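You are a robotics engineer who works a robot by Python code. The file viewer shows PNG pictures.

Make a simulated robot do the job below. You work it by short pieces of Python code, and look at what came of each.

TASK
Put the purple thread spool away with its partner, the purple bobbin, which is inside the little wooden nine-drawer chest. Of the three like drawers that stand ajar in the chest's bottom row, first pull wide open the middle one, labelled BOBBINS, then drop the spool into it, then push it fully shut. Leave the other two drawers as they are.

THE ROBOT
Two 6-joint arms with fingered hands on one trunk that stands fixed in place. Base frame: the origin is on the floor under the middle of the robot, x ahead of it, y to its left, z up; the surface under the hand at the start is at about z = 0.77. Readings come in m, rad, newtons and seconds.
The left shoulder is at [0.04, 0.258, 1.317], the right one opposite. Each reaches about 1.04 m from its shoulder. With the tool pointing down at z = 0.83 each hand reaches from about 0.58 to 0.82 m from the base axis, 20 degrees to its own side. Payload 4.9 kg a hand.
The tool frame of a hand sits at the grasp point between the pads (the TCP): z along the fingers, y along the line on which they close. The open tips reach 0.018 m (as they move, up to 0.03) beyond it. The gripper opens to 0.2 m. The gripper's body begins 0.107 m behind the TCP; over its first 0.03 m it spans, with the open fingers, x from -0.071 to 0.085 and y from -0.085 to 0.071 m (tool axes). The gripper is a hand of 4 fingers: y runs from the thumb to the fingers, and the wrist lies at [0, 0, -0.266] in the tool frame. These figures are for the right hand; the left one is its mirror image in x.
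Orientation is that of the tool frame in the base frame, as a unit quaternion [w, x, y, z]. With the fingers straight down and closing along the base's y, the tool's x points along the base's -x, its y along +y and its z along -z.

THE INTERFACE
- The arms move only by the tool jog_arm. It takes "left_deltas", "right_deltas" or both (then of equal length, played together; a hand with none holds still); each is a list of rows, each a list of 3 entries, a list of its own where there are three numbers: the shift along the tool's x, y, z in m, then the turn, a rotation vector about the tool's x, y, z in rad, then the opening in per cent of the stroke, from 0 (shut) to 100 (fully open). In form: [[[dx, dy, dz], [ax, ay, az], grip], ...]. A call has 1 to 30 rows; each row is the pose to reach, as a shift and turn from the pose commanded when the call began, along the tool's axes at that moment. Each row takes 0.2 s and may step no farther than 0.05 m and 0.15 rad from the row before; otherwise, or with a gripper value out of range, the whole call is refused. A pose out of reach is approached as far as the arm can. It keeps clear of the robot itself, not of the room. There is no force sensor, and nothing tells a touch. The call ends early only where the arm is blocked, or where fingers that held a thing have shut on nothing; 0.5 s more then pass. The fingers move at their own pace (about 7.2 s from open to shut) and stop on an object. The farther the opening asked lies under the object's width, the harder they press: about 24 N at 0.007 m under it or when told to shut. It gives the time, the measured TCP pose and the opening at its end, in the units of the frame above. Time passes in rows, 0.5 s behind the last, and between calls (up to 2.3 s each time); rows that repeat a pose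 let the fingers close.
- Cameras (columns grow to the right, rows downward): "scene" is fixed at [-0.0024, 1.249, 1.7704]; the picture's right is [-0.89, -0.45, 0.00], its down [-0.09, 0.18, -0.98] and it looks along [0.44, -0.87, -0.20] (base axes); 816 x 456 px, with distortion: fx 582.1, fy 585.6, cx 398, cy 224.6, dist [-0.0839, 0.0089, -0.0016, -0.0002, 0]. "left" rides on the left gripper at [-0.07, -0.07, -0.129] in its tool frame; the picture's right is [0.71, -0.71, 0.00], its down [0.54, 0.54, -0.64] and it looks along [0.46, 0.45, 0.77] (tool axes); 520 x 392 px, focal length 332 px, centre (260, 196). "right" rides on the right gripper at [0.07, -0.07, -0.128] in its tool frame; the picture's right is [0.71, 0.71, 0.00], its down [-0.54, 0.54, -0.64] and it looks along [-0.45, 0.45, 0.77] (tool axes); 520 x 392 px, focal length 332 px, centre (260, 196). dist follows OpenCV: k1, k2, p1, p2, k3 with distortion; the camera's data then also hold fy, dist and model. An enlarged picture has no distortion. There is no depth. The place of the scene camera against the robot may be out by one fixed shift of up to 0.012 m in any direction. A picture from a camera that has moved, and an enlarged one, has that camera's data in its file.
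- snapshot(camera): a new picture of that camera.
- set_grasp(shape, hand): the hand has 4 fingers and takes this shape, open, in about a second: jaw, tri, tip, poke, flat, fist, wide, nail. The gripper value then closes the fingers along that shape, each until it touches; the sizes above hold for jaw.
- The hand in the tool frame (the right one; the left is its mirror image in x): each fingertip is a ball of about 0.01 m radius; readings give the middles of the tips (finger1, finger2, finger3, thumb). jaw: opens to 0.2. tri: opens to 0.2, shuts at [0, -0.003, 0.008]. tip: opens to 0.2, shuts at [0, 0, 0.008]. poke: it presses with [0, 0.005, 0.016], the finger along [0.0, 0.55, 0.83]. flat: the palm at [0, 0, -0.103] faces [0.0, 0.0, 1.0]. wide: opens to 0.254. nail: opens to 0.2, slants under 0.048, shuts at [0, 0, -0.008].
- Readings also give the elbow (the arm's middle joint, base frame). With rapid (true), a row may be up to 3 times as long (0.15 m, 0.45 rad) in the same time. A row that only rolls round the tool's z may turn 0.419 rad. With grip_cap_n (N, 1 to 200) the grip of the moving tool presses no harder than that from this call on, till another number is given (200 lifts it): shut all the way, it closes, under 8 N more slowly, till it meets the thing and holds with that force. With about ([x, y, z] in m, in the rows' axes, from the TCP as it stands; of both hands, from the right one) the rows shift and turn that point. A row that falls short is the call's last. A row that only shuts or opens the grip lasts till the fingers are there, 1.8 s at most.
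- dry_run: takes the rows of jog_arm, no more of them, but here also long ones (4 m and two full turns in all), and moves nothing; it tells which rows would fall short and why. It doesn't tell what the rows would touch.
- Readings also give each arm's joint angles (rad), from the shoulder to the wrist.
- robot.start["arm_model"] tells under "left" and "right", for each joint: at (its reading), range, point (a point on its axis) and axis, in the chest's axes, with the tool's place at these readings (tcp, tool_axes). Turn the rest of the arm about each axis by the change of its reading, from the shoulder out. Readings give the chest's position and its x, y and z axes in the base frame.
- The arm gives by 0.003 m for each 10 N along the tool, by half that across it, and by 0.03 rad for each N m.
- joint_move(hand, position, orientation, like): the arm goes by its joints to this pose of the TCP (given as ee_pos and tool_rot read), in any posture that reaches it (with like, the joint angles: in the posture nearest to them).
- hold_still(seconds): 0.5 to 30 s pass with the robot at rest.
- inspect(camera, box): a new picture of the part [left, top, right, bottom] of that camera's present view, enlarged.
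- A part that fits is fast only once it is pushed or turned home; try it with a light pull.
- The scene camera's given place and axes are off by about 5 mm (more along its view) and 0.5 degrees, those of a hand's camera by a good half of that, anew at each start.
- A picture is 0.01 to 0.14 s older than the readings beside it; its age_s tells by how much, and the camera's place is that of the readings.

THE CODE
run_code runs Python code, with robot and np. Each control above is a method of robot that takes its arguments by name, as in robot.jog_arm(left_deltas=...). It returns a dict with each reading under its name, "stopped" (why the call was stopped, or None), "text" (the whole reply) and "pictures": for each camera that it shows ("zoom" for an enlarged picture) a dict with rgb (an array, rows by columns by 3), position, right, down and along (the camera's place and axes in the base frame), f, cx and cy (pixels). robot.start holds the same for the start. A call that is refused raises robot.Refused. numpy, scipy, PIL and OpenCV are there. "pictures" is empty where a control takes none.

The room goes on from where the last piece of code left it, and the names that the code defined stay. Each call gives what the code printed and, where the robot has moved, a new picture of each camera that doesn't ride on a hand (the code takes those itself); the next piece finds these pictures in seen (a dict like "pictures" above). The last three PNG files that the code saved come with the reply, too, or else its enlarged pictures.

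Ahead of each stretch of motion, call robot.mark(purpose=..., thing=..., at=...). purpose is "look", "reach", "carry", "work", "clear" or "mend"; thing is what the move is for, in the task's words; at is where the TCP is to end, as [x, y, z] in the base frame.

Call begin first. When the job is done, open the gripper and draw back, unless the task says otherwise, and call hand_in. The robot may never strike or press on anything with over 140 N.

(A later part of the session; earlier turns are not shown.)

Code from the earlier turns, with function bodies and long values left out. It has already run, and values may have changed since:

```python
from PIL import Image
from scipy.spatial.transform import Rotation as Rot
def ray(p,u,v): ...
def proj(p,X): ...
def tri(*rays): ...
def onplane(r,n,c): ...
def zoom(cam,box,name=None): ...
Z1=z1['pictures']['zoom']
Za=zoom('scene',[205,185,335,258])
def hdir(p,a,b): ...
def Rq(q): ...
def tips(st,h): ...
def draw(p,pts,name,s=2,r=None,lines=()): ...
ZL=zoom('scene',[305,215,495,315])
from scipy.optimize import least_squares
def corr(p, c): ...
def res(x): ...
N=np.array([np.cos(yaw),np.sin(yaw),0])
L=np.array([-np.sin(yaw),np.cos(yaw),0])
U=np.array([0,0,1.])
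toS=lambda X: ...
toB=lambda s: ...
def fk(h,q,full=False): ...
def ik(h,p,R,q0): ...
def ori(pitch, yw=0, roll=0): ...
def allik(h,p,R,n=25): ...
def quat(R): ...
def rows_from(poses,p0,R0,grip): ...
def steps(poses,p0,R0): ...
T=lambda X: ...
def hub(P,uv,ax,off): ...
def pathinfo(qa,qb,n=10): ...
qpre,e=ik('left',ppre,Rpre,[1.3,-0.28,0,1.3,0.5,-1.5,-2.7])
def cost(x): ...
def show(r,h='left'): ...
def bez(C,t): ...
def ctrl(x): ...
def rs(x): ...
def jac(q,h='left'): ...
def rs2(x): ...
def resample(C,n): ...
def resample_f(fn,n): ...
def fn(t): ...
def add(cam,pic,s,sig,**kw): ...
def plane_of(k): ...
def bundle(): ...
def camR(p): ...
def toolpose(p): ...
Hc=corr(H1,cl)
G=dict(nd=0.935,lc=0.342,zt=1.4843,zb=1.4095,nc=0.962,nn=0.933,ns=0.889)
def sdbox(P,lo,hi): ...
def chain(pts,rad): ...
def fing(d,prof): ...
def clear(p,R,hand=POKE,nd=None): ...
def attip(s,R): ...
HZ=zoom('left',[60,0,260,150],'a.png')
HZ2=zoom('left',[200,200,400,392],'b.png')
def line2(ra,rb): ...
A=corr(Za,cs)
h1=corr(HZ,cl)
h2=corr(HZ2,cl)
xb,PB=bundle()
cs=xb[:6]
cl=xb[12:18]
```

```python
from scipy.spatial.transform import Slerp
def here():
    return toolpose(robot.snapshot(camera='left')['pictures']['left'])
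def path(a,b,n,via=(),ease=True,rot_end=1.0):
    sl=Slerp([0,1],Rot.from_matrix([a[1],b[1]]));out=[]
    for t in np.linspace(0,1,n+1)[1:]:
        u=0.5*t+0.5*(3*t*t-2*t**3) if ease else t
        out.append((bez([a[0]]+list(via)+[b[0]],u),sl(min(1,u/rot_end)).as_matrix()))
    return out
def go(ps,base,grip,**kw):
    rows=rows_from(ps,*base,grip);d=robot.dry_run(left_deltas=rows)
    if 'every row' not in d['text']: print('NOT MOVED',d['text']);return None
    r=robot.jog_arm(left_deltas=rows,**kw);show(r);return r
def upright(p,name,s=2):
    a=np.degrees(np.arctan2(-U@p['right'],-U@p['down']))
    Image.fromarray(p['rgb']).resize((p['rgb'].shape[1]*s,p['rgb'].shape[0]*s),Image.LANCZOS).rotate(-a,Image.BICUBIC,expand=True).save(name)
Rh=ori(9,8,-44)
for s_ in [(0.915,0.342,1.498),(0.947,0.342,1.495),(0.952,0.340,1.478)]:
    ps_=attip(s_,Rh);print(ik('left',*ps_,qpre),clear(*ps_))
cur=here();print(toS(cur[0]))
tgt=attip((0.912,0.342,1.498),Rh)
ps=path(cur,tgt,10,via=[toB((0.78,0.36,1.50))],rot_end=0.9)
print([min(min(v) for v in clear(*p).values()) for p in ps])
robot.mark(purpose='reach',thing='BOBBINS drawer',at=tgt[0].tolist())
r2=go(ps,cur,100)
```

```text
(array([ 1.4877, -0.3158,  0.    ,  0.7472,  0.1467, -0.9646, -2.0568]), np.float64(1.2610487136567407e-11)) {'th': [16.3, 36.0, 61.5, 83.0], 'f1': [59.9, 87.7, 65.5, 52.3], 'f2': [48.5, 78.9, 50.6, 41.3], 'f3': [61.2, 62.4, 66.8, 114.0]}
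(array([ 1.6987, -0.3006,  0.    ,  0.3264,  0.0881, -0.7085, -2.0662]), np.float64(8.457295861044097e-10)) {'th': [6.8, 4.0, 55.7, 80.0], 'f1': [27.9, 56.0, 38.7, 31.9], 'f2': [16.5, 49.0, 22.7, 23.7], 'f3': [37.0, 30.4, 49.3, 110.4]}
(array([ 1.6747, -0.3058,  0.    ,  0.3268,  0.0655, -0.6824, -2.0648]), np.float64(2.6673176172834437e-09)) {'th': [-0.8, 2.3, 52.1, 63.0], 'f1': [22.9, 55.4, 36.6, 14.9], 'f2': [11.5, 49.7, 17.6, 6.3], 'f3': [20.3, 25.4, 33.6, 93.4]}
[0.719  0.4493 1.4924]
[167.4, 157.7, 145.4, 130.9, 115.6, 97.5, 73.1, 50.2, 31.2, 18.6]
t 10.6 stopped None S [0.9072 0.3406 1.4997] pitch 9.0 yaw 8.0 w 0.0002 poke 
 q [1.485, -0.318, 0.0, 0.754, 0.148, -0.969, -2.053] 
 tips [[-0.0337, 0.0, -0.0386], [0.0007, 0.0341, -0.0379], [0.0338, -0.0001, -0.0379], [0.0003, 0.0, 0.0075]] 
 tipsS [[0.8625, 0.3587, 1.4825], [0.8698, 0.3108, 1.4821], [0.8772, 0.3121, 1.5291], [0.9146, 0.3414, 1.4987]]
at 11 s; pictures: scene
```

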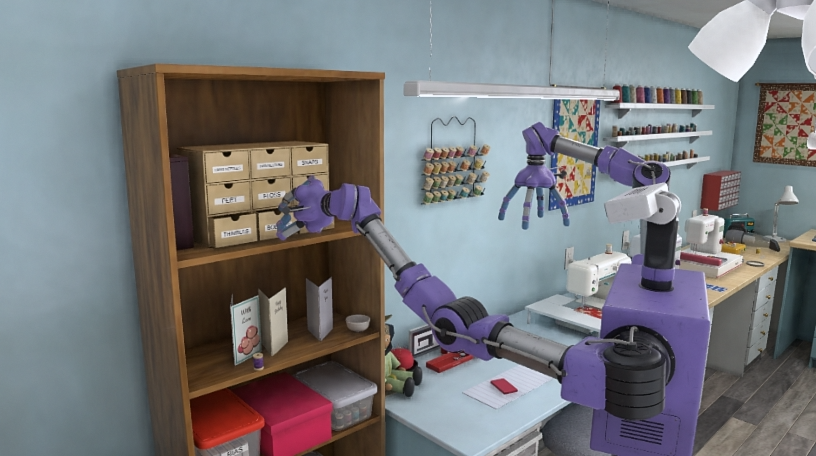

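```python
H2=robot.snapshot(camera='left')['pictures']['left'];cur=toolpose(H2);print(toS(cur[0]),toS(tgt[0]),Rot.from_matrix(cur[1]@tgt[1].T).as_rotvec())
Zt2=zoom('scene',[225,180,345,255])
tp2=cur[0]+np.array(r2['left_fingertips'])@cur[1].T
draw(corr(H2,cl),[v for k,v in PB.items() if k[0]!='X'],'a.png',s=3)
draw(corr(Zt2,cs),tp2,'b.png',r=0.01)
for k,v in PB.items():
    if k[0]!='X': print(k,(proj(corr(H2,cl),v)[0]*3).round(0),end='; ')
```

```text
[0.9061 0.3385 1.4989] [0.9047 0.341  1.4992] [-0.0057  0.0028 -0.0035]
Sb [ 429. 1377.]; bBL [273.  59.]; bBR [412. 658.]; bTL [723.  71.]; bTR [735. 692.]; blBL [425. 181.]; blBR [498. 605.]; blTL [515. 185.]; blTR [568. 611.]; cBL [418. 689.]; cTL [737. 725.]; cTR [ 742. 1050.]; feBL [ 1036. -1091.]; feBR [ 954. -137.]; feTL [ 1182. -1101.]; feTR [1058. -135.]; flBL [931. 162.]; flBR [896. 569.]; flTL [1019.  166.]; flTR [968. 574.]; n0 [729. 366.]; n1 [732. 497.]; nb [663. 426.]; snBL [1234.  754.]; snBR [1159.  985.]; snTL [1302.  762.]; snTR [1217.  992.]; tBL [ -106. -1529.]; tBR [253.  -9.]; tTL [  687. -1698.]; tTR [721.  -5.]; tlBL [  181. -1230.]; tlBR [ 367. -149.]; tlTL [  332. -1250.]; tlTR [ 471. -151.]; twBL [1423.  177.]; twBR [1284.  601.]; twTL [1525.  183.]; twTR [1363.  610.];
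at 11 s; pictures: a.png, b.png
```

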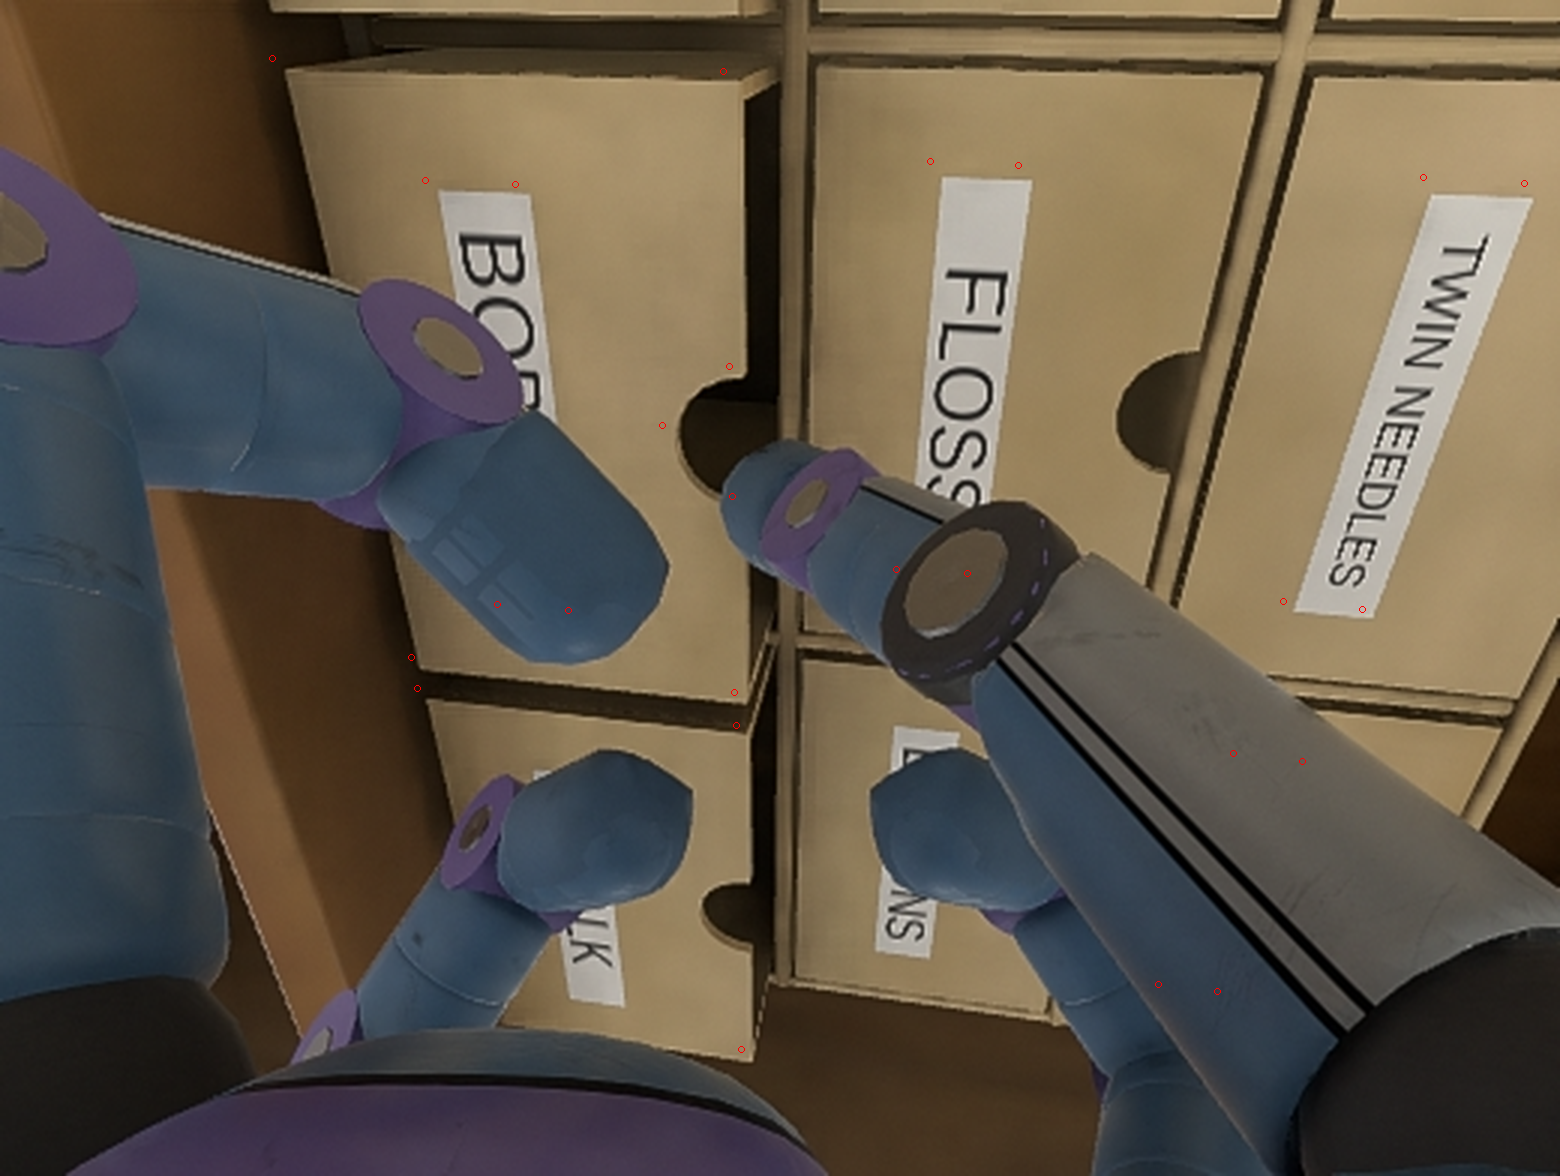

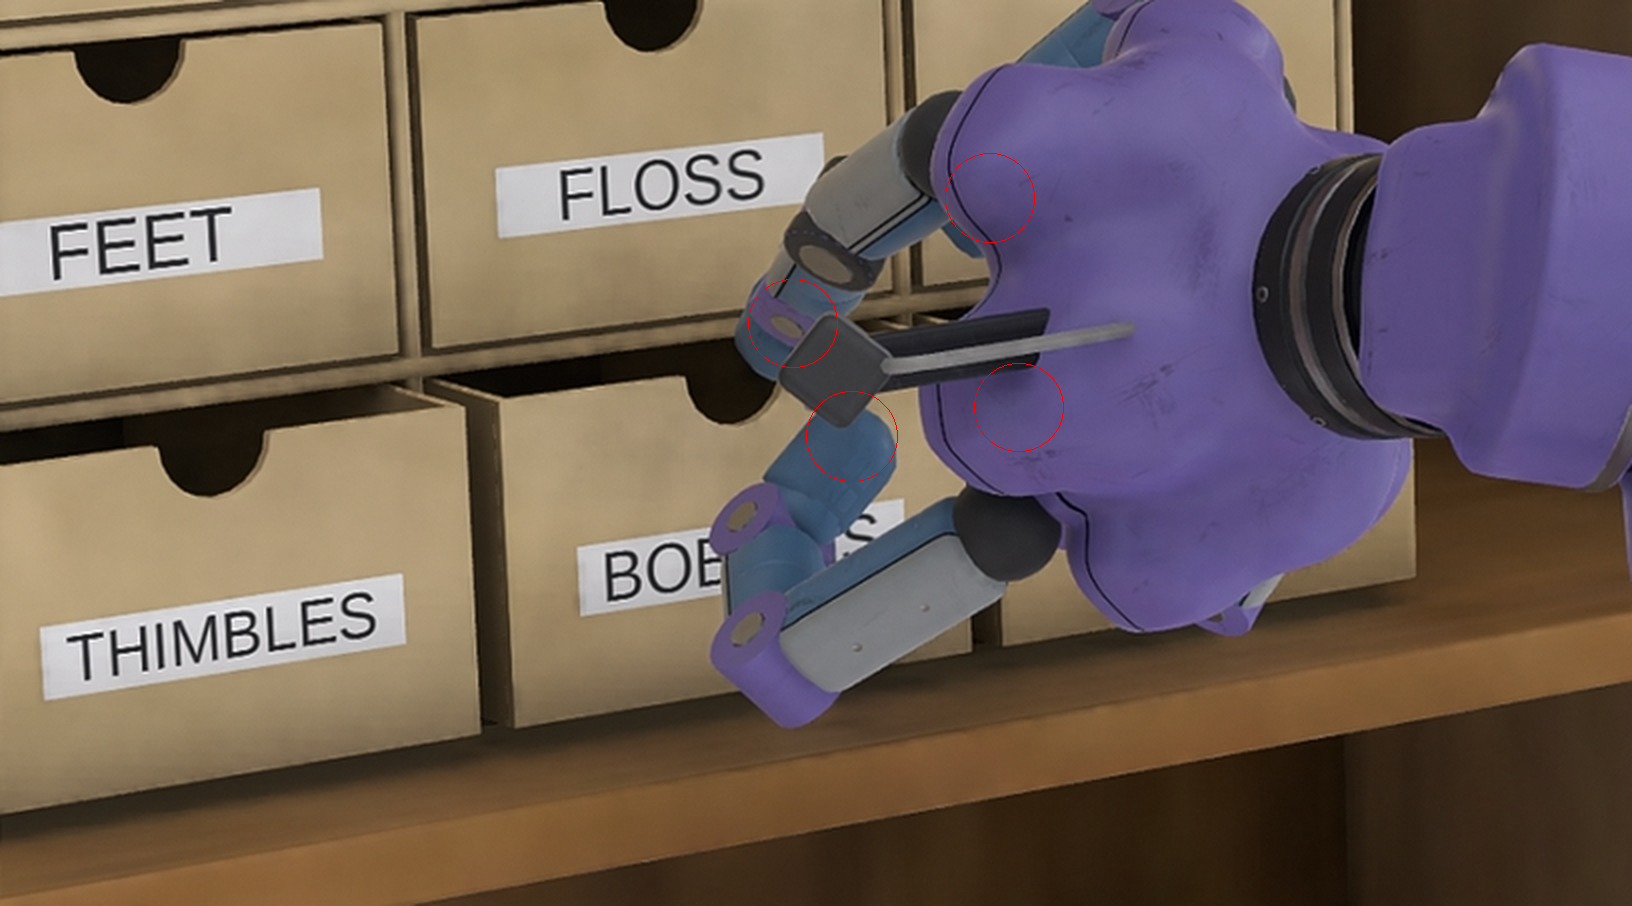

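```python
o2=dict(bBL=(287,70),bTL=(742,84),bBR=(421,668),bTR=(746,703),blBL=(439,191),blTL=(530,195),cBL=(426,699),cTL=(748,735),cTR=(751,1061),flBL=(943,177),flTL=(1032,180),n0=(745,378),nb=(677,438),twBL=(1431,195),twTL=(1533,199),twBR=(1294,611),twTR=(1372,618),tBR=(273,10),tTR=(740,13))
def pnp(pic,obs,s,P=None):
    P=P or PB
    X=np.array([P[k] for k in obs]);uv=np.array(list(obs.values()))/s;base=corr(pic,cl)
    so=least_squares(lambda c:np.r_[(proj(corr(base,c),X)-uv).ravel()/0.5,c[:3]/0.004,c[3:]/0.006],np.zeros(6),loss='soft_l1',x_scale=0.01)
    print('pnp',so.x,'rms px',np.sqrt(np.mean(so.fun[:-6]**2))*0.5)
    return corr(base,so.x),base
Hp,Hb=pnp(H2,o2,3)
def carry(X,Hb,Hp): return Hp['position']+(np.array(X)-Hb['position'])@camR(Hb)@camR(Hp).T
print('tip by readings',toS(tp2[3]),'in chest frame',toS(carry(tp2[3],Hb,Hp)))
o_,d_=ray(Hp,785/3,504/3);print('tip by pixel',toS(o_+d_*np.linalg.norm(tp2[3]-Hb['position'])))
Z2c=corr(Zt2,cs)
pt=carry(cur[0],Hb,Hp);Rt=camR(Hp)@camR(Hb).T@cur[1]
for nm,a,b in [('f1d',(447,346),(741,517)),('thd',(808,503),(786,325)),('thm',(956,583),(828,263))]:
    X,e=tri(ray(Hp,*np.array(a)/3),ray(Z2c,*np.array(b)/2));print(nm,toS(X),T(X),e)
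print(proj(Z2c,carry(tp2,Hb,Hp))*2,proj(Z2c,Hp['position'])*2)
print('shelf edge',[toS(onplane(ray(Hp,u/3,v/3),U,1.4045)) for u,v in [(72,160),(243,490),(385,1020)]])
print('divider',toS(onplane(ray(Hp,780/3,300/3),N,0.9635)),toS(onplane(ray(Hp,808/3,300/3),N,0.962)))
```

```text
pnp [-0.0037 -0.0008 -0.0003  0.0071  0.0064  0.0008] rms px 0.5733594904859826
tip by readings [0.9135 0.3393 1.4979] in chest frame [0.9137 0.3411 1.4951]
tip by pixel [0.914  0.3416 1.4955]
f1d [0.864  0.3833 1.4665] [-0.0589 -0.0094 -0.0308] [np.float64(0.0004257417601271581), np.float64(0.000425741760127358)]
thd [0.8964 0.3513 1.5013] [-0.006  -0.0115 -0.009 ] [np.float64(0.000102926527966032), np.float64(0.00010292652796642454)]
thm [0.8568 0.3639 1.5217] [-0.0088 -0.0344 -0.049 ] [np.float64(0.00016119831605722874), np.float64(0.0001611983160573785)]
[[ 846.6106  450.9052]
 [1012.5689  420.8302]
 [ 983.7001  211.2527]
 [ 785.9278  336.5198]] [[835.7262 370.7216]]
shelf edge [array([0.8908, 0.3951, 1.4045]), array([0.9031, 0.3415, 1.4045]), array([0.897 , 0.2055, 1.4045])]
divider [0.9635 0.3613 1.4866] [0.962  0.362  1.4924]
at 11 s; pictures: none, as the robot has not moved
```

```python
base=(pt,Rt)
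way=[(0.923,0.3418,1.4965),(0.932,0.342,1.497),(0.939,0.342,1.497),(0.944,0.342,1.495),(0.947,0.3415,1.491),(0.949,0.341,1.486),(0.951,0.3405,1.4815),(0.952,0.340,1.4785)]
ps=[attip(w,Rt) for w in way]
for p in ps: c=clear(*p);print(c['th'][:2],c['f2'],c['f1'][3])
robot.mark(purpose='reach',thing='BOBBINS drawer',at=ps[-1][0].tolist())
r3=go(ps,base,100)
if r3:
    base=ps[-1]
    H3=robot.snapshot(camera='left')['pictures']['left'];cur3=toolpose(H3);print(toS(cur3[0]-cur[0]),toS(base[0]-pt))
    draw(H3,[],'a.png',s=3);Zt3=zoom('scene',[225,180,345,255]);draw(Zt3,[],'b.png')
```

```text
[10.1, 28.0] [40.1, 71.2, 42.6, 34.7] 45.9
[7.1, 19.0] [31.1, 62.5, 34.6, 30.4] 41.2
[6.9, 12.0] [24.1, 55.8, 28.6, 27.6] 37.2
[6.2, 7.0] [19.1, 51.6, 24.5, 24.4] 32.7
[4.4, 4.0] [16.1, 49.9, 21.8, 19.9] 27.7
[2.0, 2.0] [14.1, 49.5, 20.0, 14.7] 22.5
[0.3, 1.2] [12.1, 49.1, 18.1, 10.0] 17.7
[-0.7, 1.9] [11.1, 49.3, 17.0, 7.0] 14.6
t 12.5 stopped None S [0.9437 0.3388 1.4835] pitch 9.0 yaw 7.8 w 0.0002 poke 
 q [1.684, -0.305, 0.0, 0.319, 0.072, -0.682, -2.065] 
 tips [[-0.0337, 0.0, -0.0386], [0.0007, 0.0341, -0.0379], [0.0338, -0.0001, -0.0379], [0.0003, 0.0, 0.0075]] 
 tipsS [[0.899, 0.3571, 1.4664], [0.9062, 0.3092, 1.4658], [0.9136, 0.3103, 1.5128], [0.9511, 0.3396, 1.4825]]
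[ 0.0361 -0.0021 -0.0159] [ 0.0383 -0.0013 -0.0164]
at 13 s; pictures: scene, a.png, b.png
```

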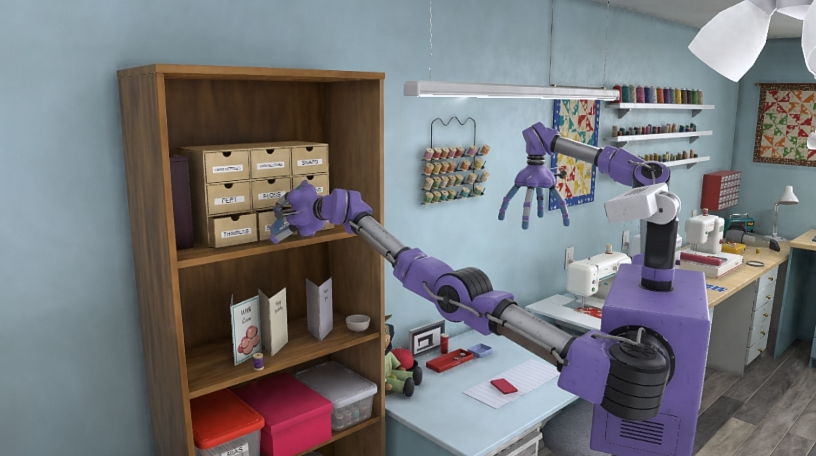

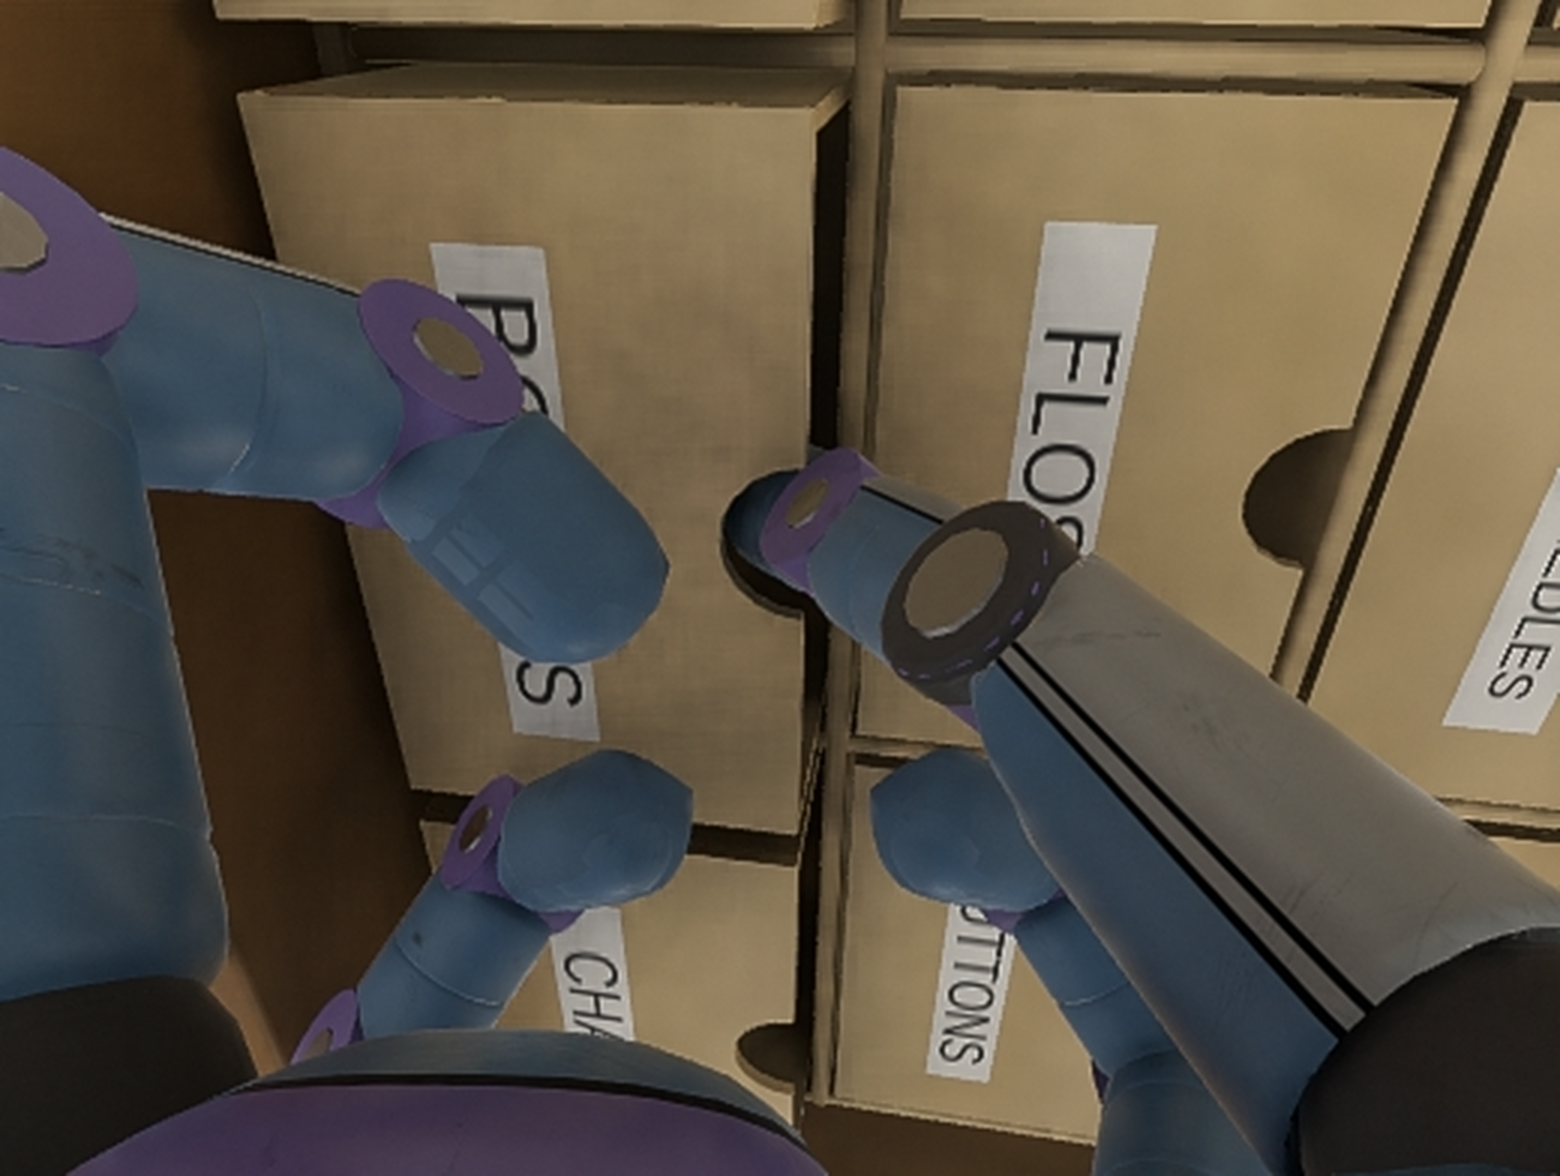

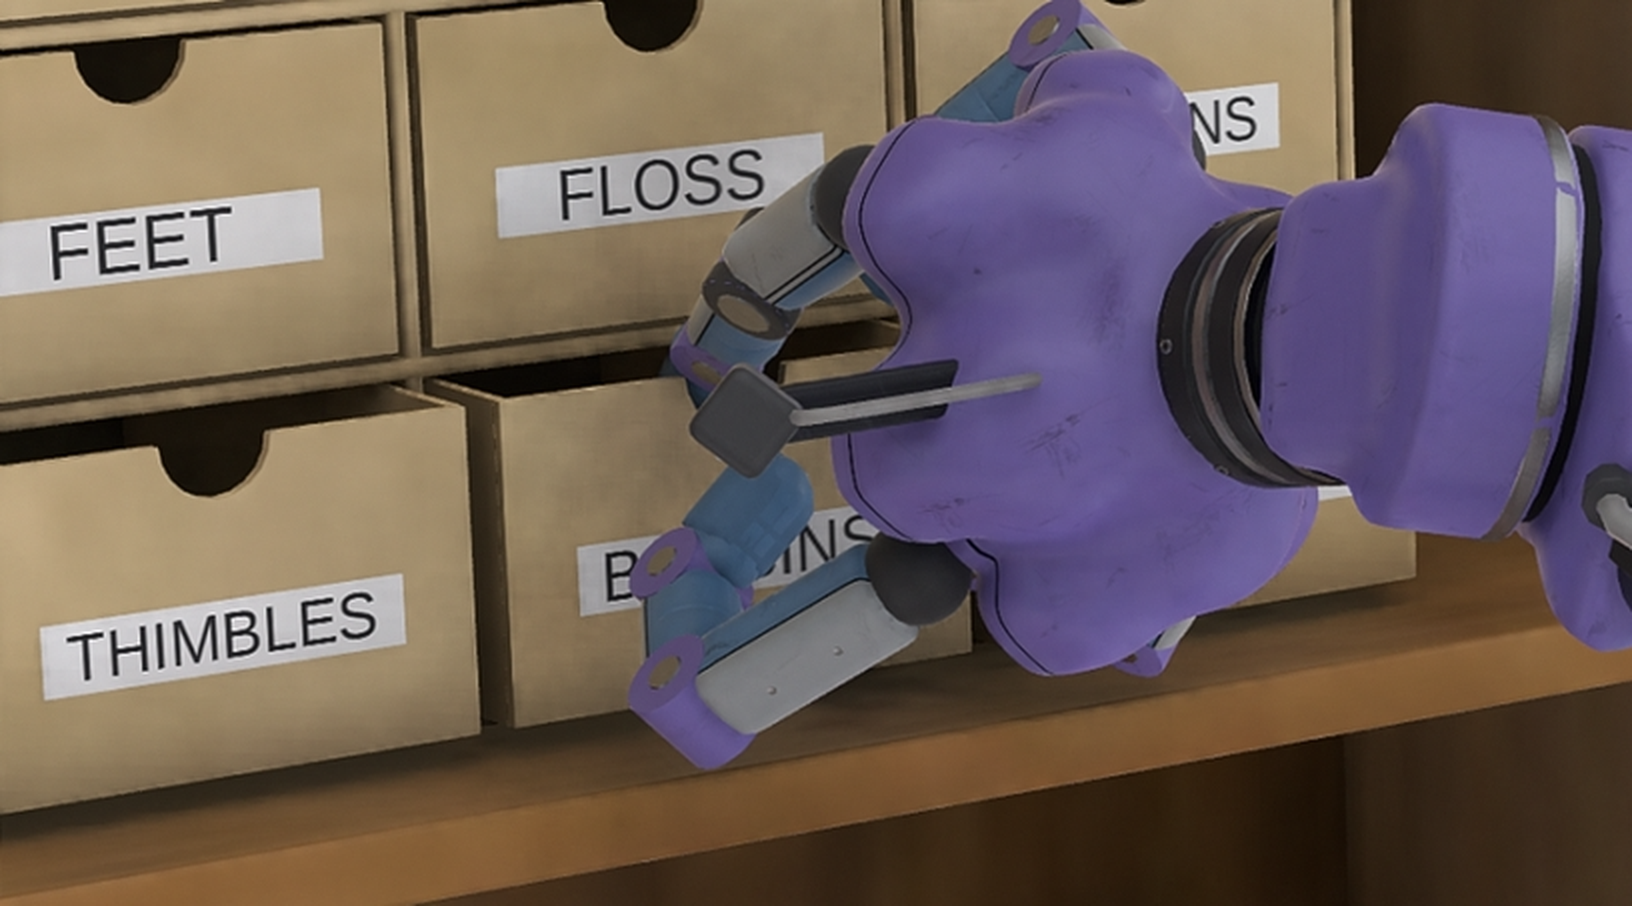

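```python
o3=dict(bBL=(237,95),bTL=(815,108),bBR=(410,788),bTR=(798,835),blBL=(429,243),blTL=(544,248),blBR=(513,733),blTR=(599,741),cBL=(420,821),cTL=(798,867),flBL=(1046,222),flTL=(1157,226),twBR=(1443,724),twTR=(1537,734),tBR=(216,18),tTR=(816,27))
Hp,Hb=pnp(H3,o3,3)
pt=carry(cur3[0],Hb,Hp);Rt=camR(Hp)@camR(Hb).T@cur3[1];tip3=toS(pt+Rt[:,2]*0.0075);print(tip3,clear(pt,Rt))
# plan: sink a little, then draw out while tilting down
def pullpose(dn,z,pitch):
    return attip((tip3[0]-dn,0.3405+0.003*dn,z),Rot.from_rotvec(L*np.radians(pitch-9)).as_matrix()@Rt)
plan=[(-0.001,1.4775,9),(0.001,1.4758,9.3),(0.005,1.475,10),(0.011,1.4745,11),(0.018,1.474,12.3),(0.026,1.4735,13.6),(0.034,1.473,15),(0.042,1.4727,16.3),(0.050,1.4724,17.6),(0.057,1.4722,18.8),(0.063,1.472,20)]
for a in plan:
    p=pullpose(*a);c=clear(*p,nd=0.935-max(0,a[0])-0.003);print(a,ik('left',*p,qpre)[0][[1,3]],c['th'][:2],c['f2'],c['f1'][3])
```

```text
pnp [-0.0037 -0.0022 -0.0005  0.0085  0.0065  0.002 ] rms px 0.9484580309465882
[0.9504 0.3407 1.479 ] {'th': [-1.0, 2.9, 52.0, 64.0], 'f1': [24.4, 56.6, 37.4, 15.8], 'f2': [12.6, 50.6, 18.6, 7.2], 'f3': [22.1, 27.1, 35.3, 94.3]}
(-0.001, 1.4775, 9) [-0.3077  0.3668] [-1.6, 3.0] [8.6, 50.3, 17.7, 5.7] 14.0
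(0.001, 1.4758, 9.3) [-0.309   0.4094] [-2.3, 5.6] [9.8, 52.8, 19.4, 4.5] 14.2
(0.005, 1.475, 10) [-0.3103  0.4617] [-2.5, 9.3] [10.2, 56.7, 22.9, 5.7] 16.9
(0.011, 1.4745, 11) [-0.3118  0.5236] [-2.6, 14.7] [10.8, 62.4, 28.4, 9.8] 21.2
(0.018, 1.474, 12.3) [-0.3131  0.5785] [-2.6, 21.2] [11.6, 69.0, 35.3, 15.7] 26.3
(0.026, 1.4735, 13.6) [-0.3147  0.6356] [-2.7, 28.8] [12.3, 76.7, 43.3, 22.0] 31.6
(0.034, 1.473, 15) [-0.3158  0.6821] [-2.8, 36.6] [13.1, 84.5, 51.5, 28.1] 36.8
(0.042, 1.4727, 16.3) [-0.3168  0.7247] [-2.8, 44.4] [13.8, 92.3, 59.8, 33.9] 42.8
(0.05, 1.4724, 17.6) [-0.3177  0.7627] [-2.7, 52.2] [14.5, 100.2, 68.2, 39.6] 49.5
(0.057, 1.4722, 18.8) [-0.3182  0.7911] [-2.7, 59.1] [15.1, 107.0, 75.5, 45.3] 55.8
(0.063, 1.472, 20) [-0.3182  0.8094] [-2.6, 65.0] [15.7, 112.9, 82.0, 50.7] 61.5
at 13 s; pictures: none, as the robot has not moved
```

```python
plan=[(-0.0015,1.4778,9),(0.000,1.4768,9.3),(0.004,1.4765,10),(0.010,1.4763,11),(0.017,1.476,12.2),(0.025,1.4758,13.5),(0.033,1.4756,14.8),(0.041,1.4754,16.1),(0.048,1.4752,17.2),(0.054,1.475,18.2),(0.058,1.475,19)]
ps=[pullpose(*a) for a in plan]
robot.mark(purpose='work',thing='BOBBINS drawer',at=pullpose(0.085,1.475,22)[0].tolist())
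r4=go(ps,(pt,Rt),100)
if r4:
    base=ps[-1]
    H4=robot.snapshot(camera='left')['pictures']['left'];cur4=toolpose(H4);print(toS(cur4[0]-cur3[0]),toS(base[0]-pt))
    draw(H4,[],'a.png',s=3);Zt4=zoom('scene',[225,180,345,255]);draw(Zt4,[],'b.png')
```

```text
t 15.1 stopped None S [0.8854 0.3397 1.4802] pitch 18.9 yaw 8.3 w 0.0002 poke 
 q [1.517, -0.311, 0.0, 0.766, 0.25, -1.23, -2.002] 
 tips [[-0.0337, 0.0, -0.0386], [0.0007, 0.0341, -0.0379], [0.0338, -0.0001, -0.0379], [0.0003, 0.0, 0.0075]] 
 tipsS [[0.8384, 0.3579, 1.4711], [0.8454, 0.31, 1.4692], [0.8609, 0.3111, 1.5142], [0.8925, 0.3405, 1.478]]
[-0.0589  0.0032 -0.004 ] [-0.0577 -0.     -0.0027]
at 15 s; pictures: scene, a.png, b.png
```

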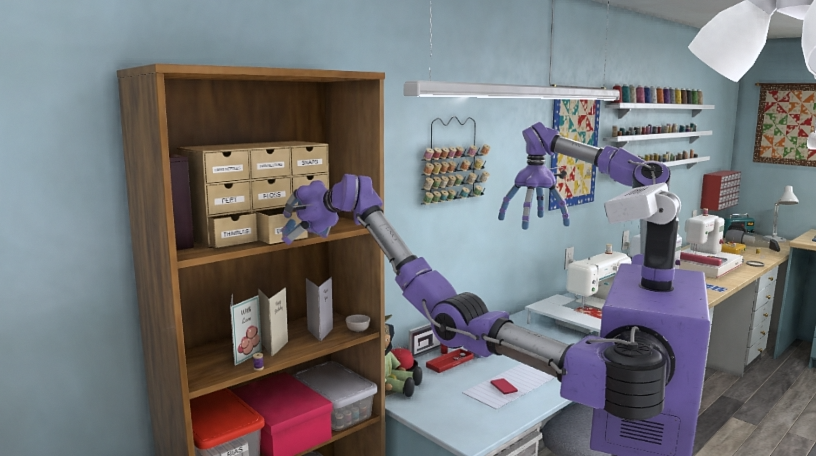

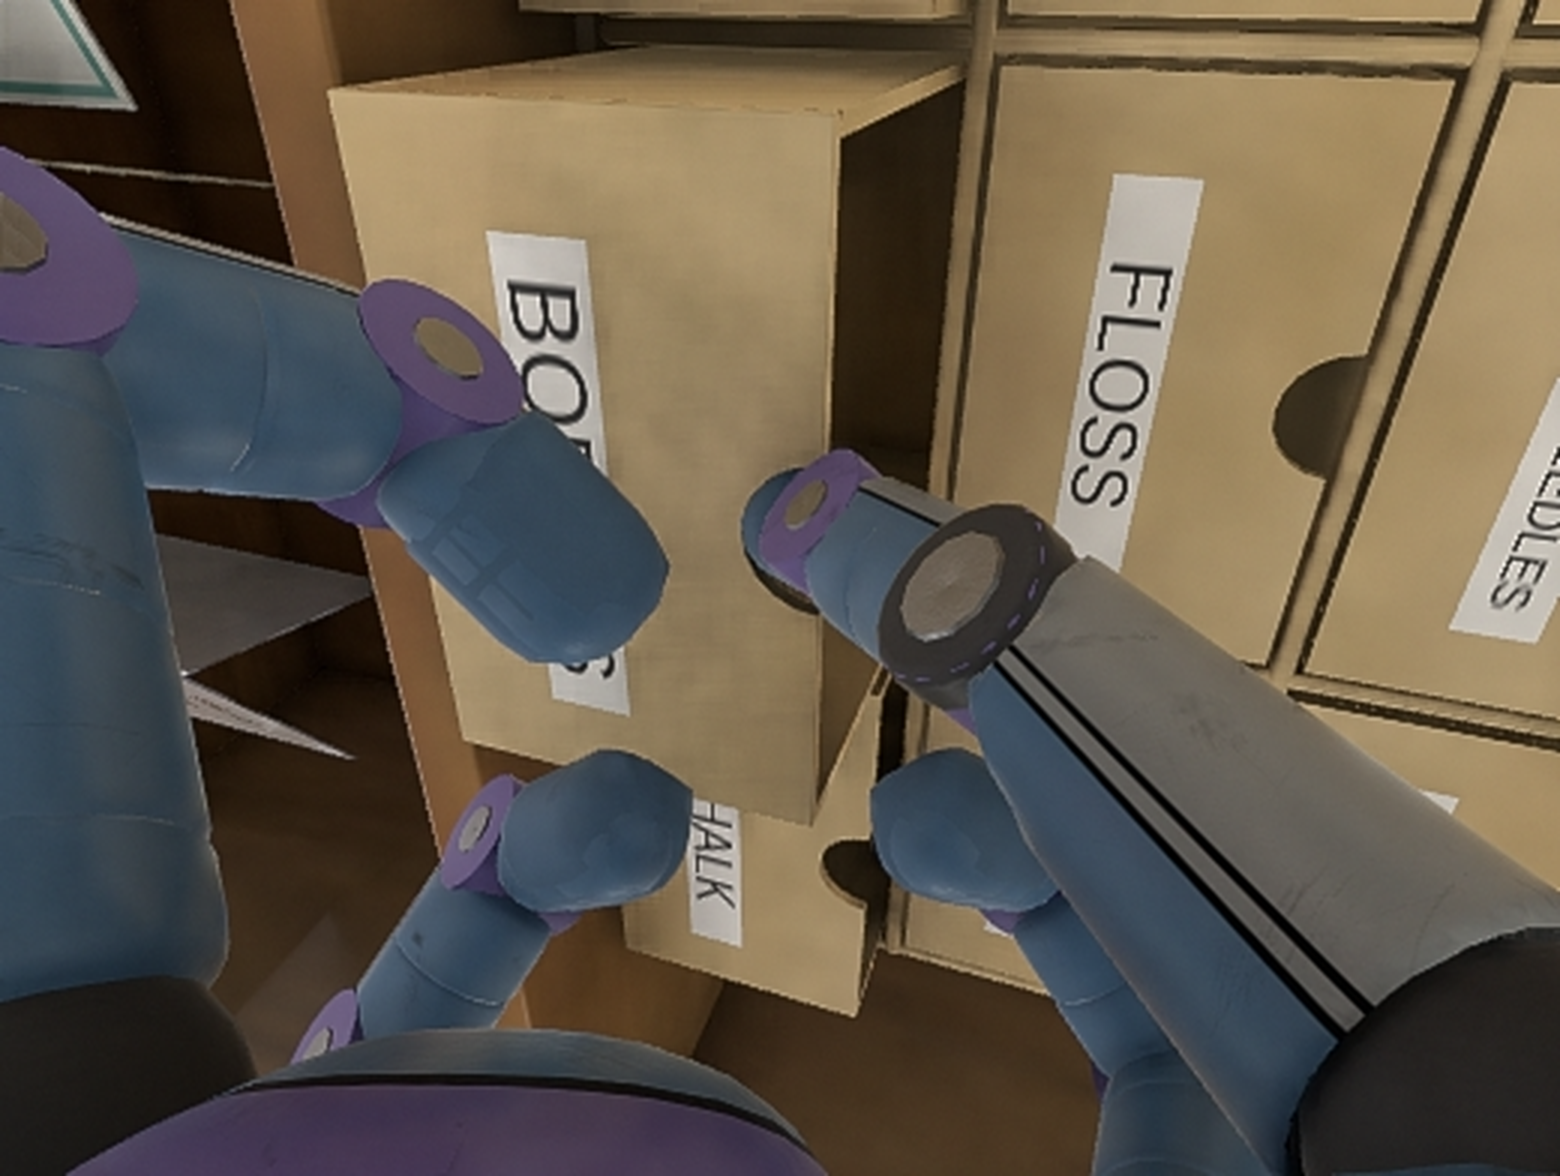

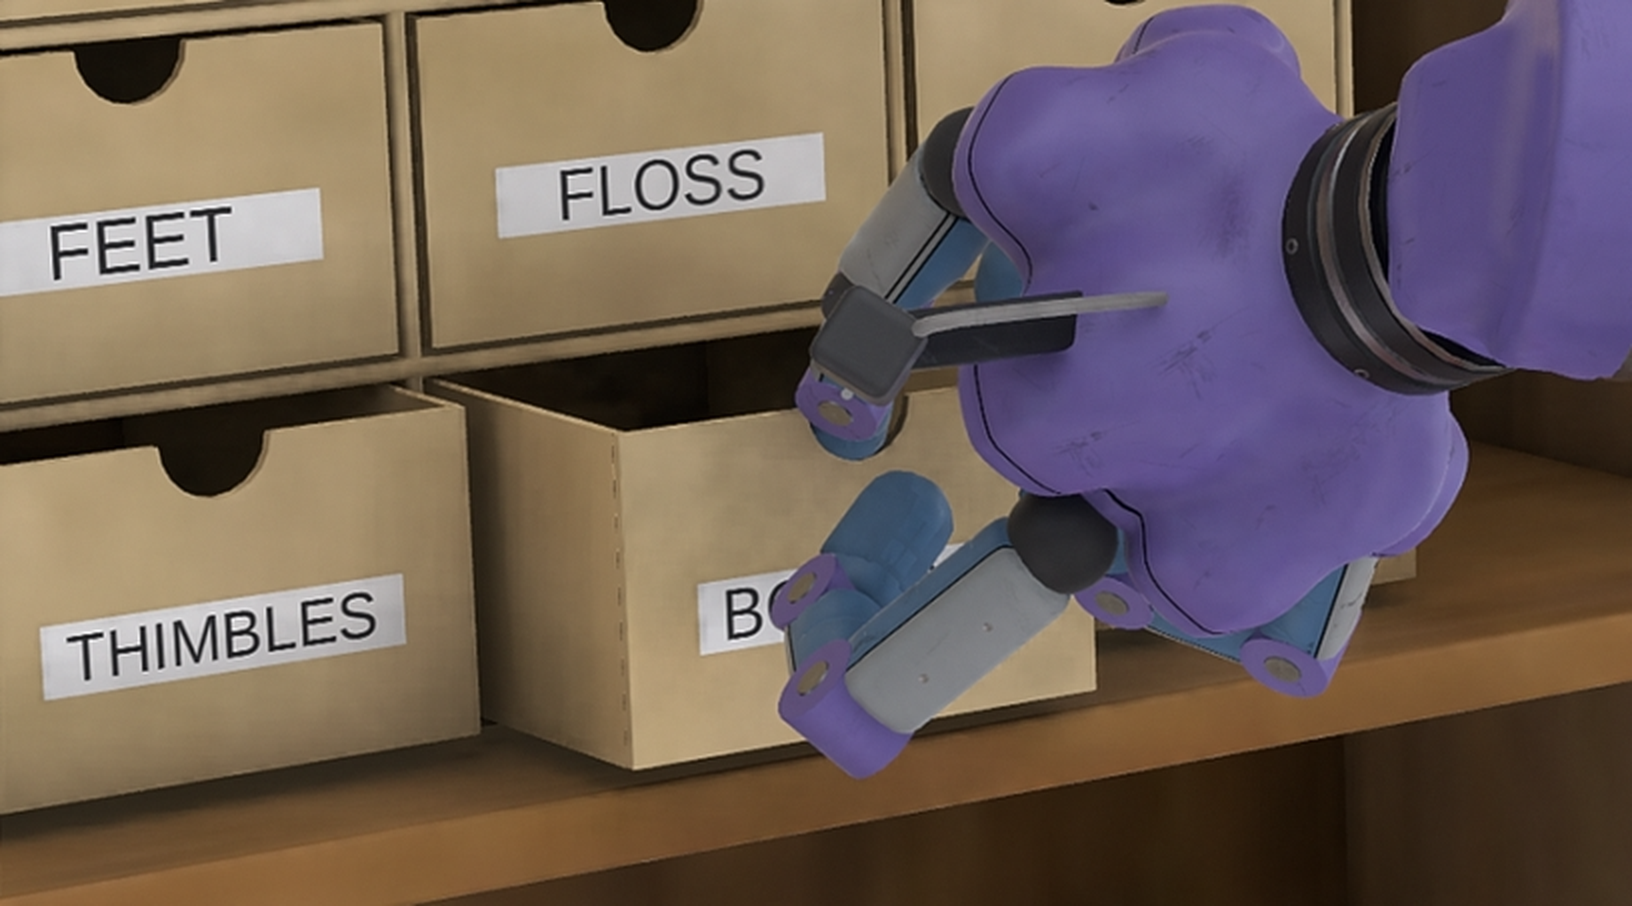

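```python
Z4=corr(Zt4,cs)
for uv in [(499,402),(514,727),(620,434),(633,769)]: print(toS(onplane(ray(Z4,uv[0]/2,uv[1]/2),L,0.402)))
print('back corner',toS(onplane(ray(Z4,707/2,380/2),L,0.286)))
print('chest back',toS(onplane(ray(corr(Z1,cs),116,62),L,toS(onplane(ray(corr(Z1,cs),209,75),N,0.963))[1])))
```

```text
[0.9353 0.402  1.4844]
[0.935 0.402 1.41 ]
[0.8825 0.402  1.4849]
[0.8828 0.402  1.4098]
back corner [1.0434 0.286  1.4603]
chest back [1.134  0.5381 1.6558]
at 15 s; pictures: none, as the robot has not moved
```

```python
ps=[pullpose(*a) for a in [(0.062,1.4748,19.7),(0.068,1.4746,20.5),(0.074,1.4745,21.3),(0.079,1.4744,22),(0.083,1.4743,22.5)]]
robot.mark(purpose='work',thing='BOBBINS drawer',at=pullpose(0.099,1.474,24)[0].tolist())
r5=go(ps,base,100)
if r5:
    base=ps[-1]
    H5=robot.snapshot(camera='left')['pictures']['left']
    draw(H5,[],'a.png',s=3);Zt5=zoom('scene',[225,180,345,255]);draw(Zt5,[],'b.png')
    print(proj(Z4,[toB((0.8826-0.025,0.402,z)) for z in (1.4847,1.4098)])*2)
```

```text
t 16.5 stopped None S [0.8615 0.3392 1.4806] pitch 22.3 yaw 8.3 w 0.0002 poke 
 q [1.494, -0.314, 0.0, 0.859, 0.304, -1.393, -1.965] 
 tips [[-0.0337, 0.0, -0.0386], [0.0007, 0.0341, -0.0379], [0.0338, -0.0001, -0.0379], [0.0003, 0.0, 0.0075]] 
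 tipsS [[0.8141, 0.3575, 1.4743], [0.8209, 0.3096, 1.472], [0.839, 0.3107, 1.5161], [0.8685, 0.34, 1.4779]]
[[679.2488 451.2735]
 [692.5591 789.3988]]
at 16 s; pictures: scene, a.png, b.png
```

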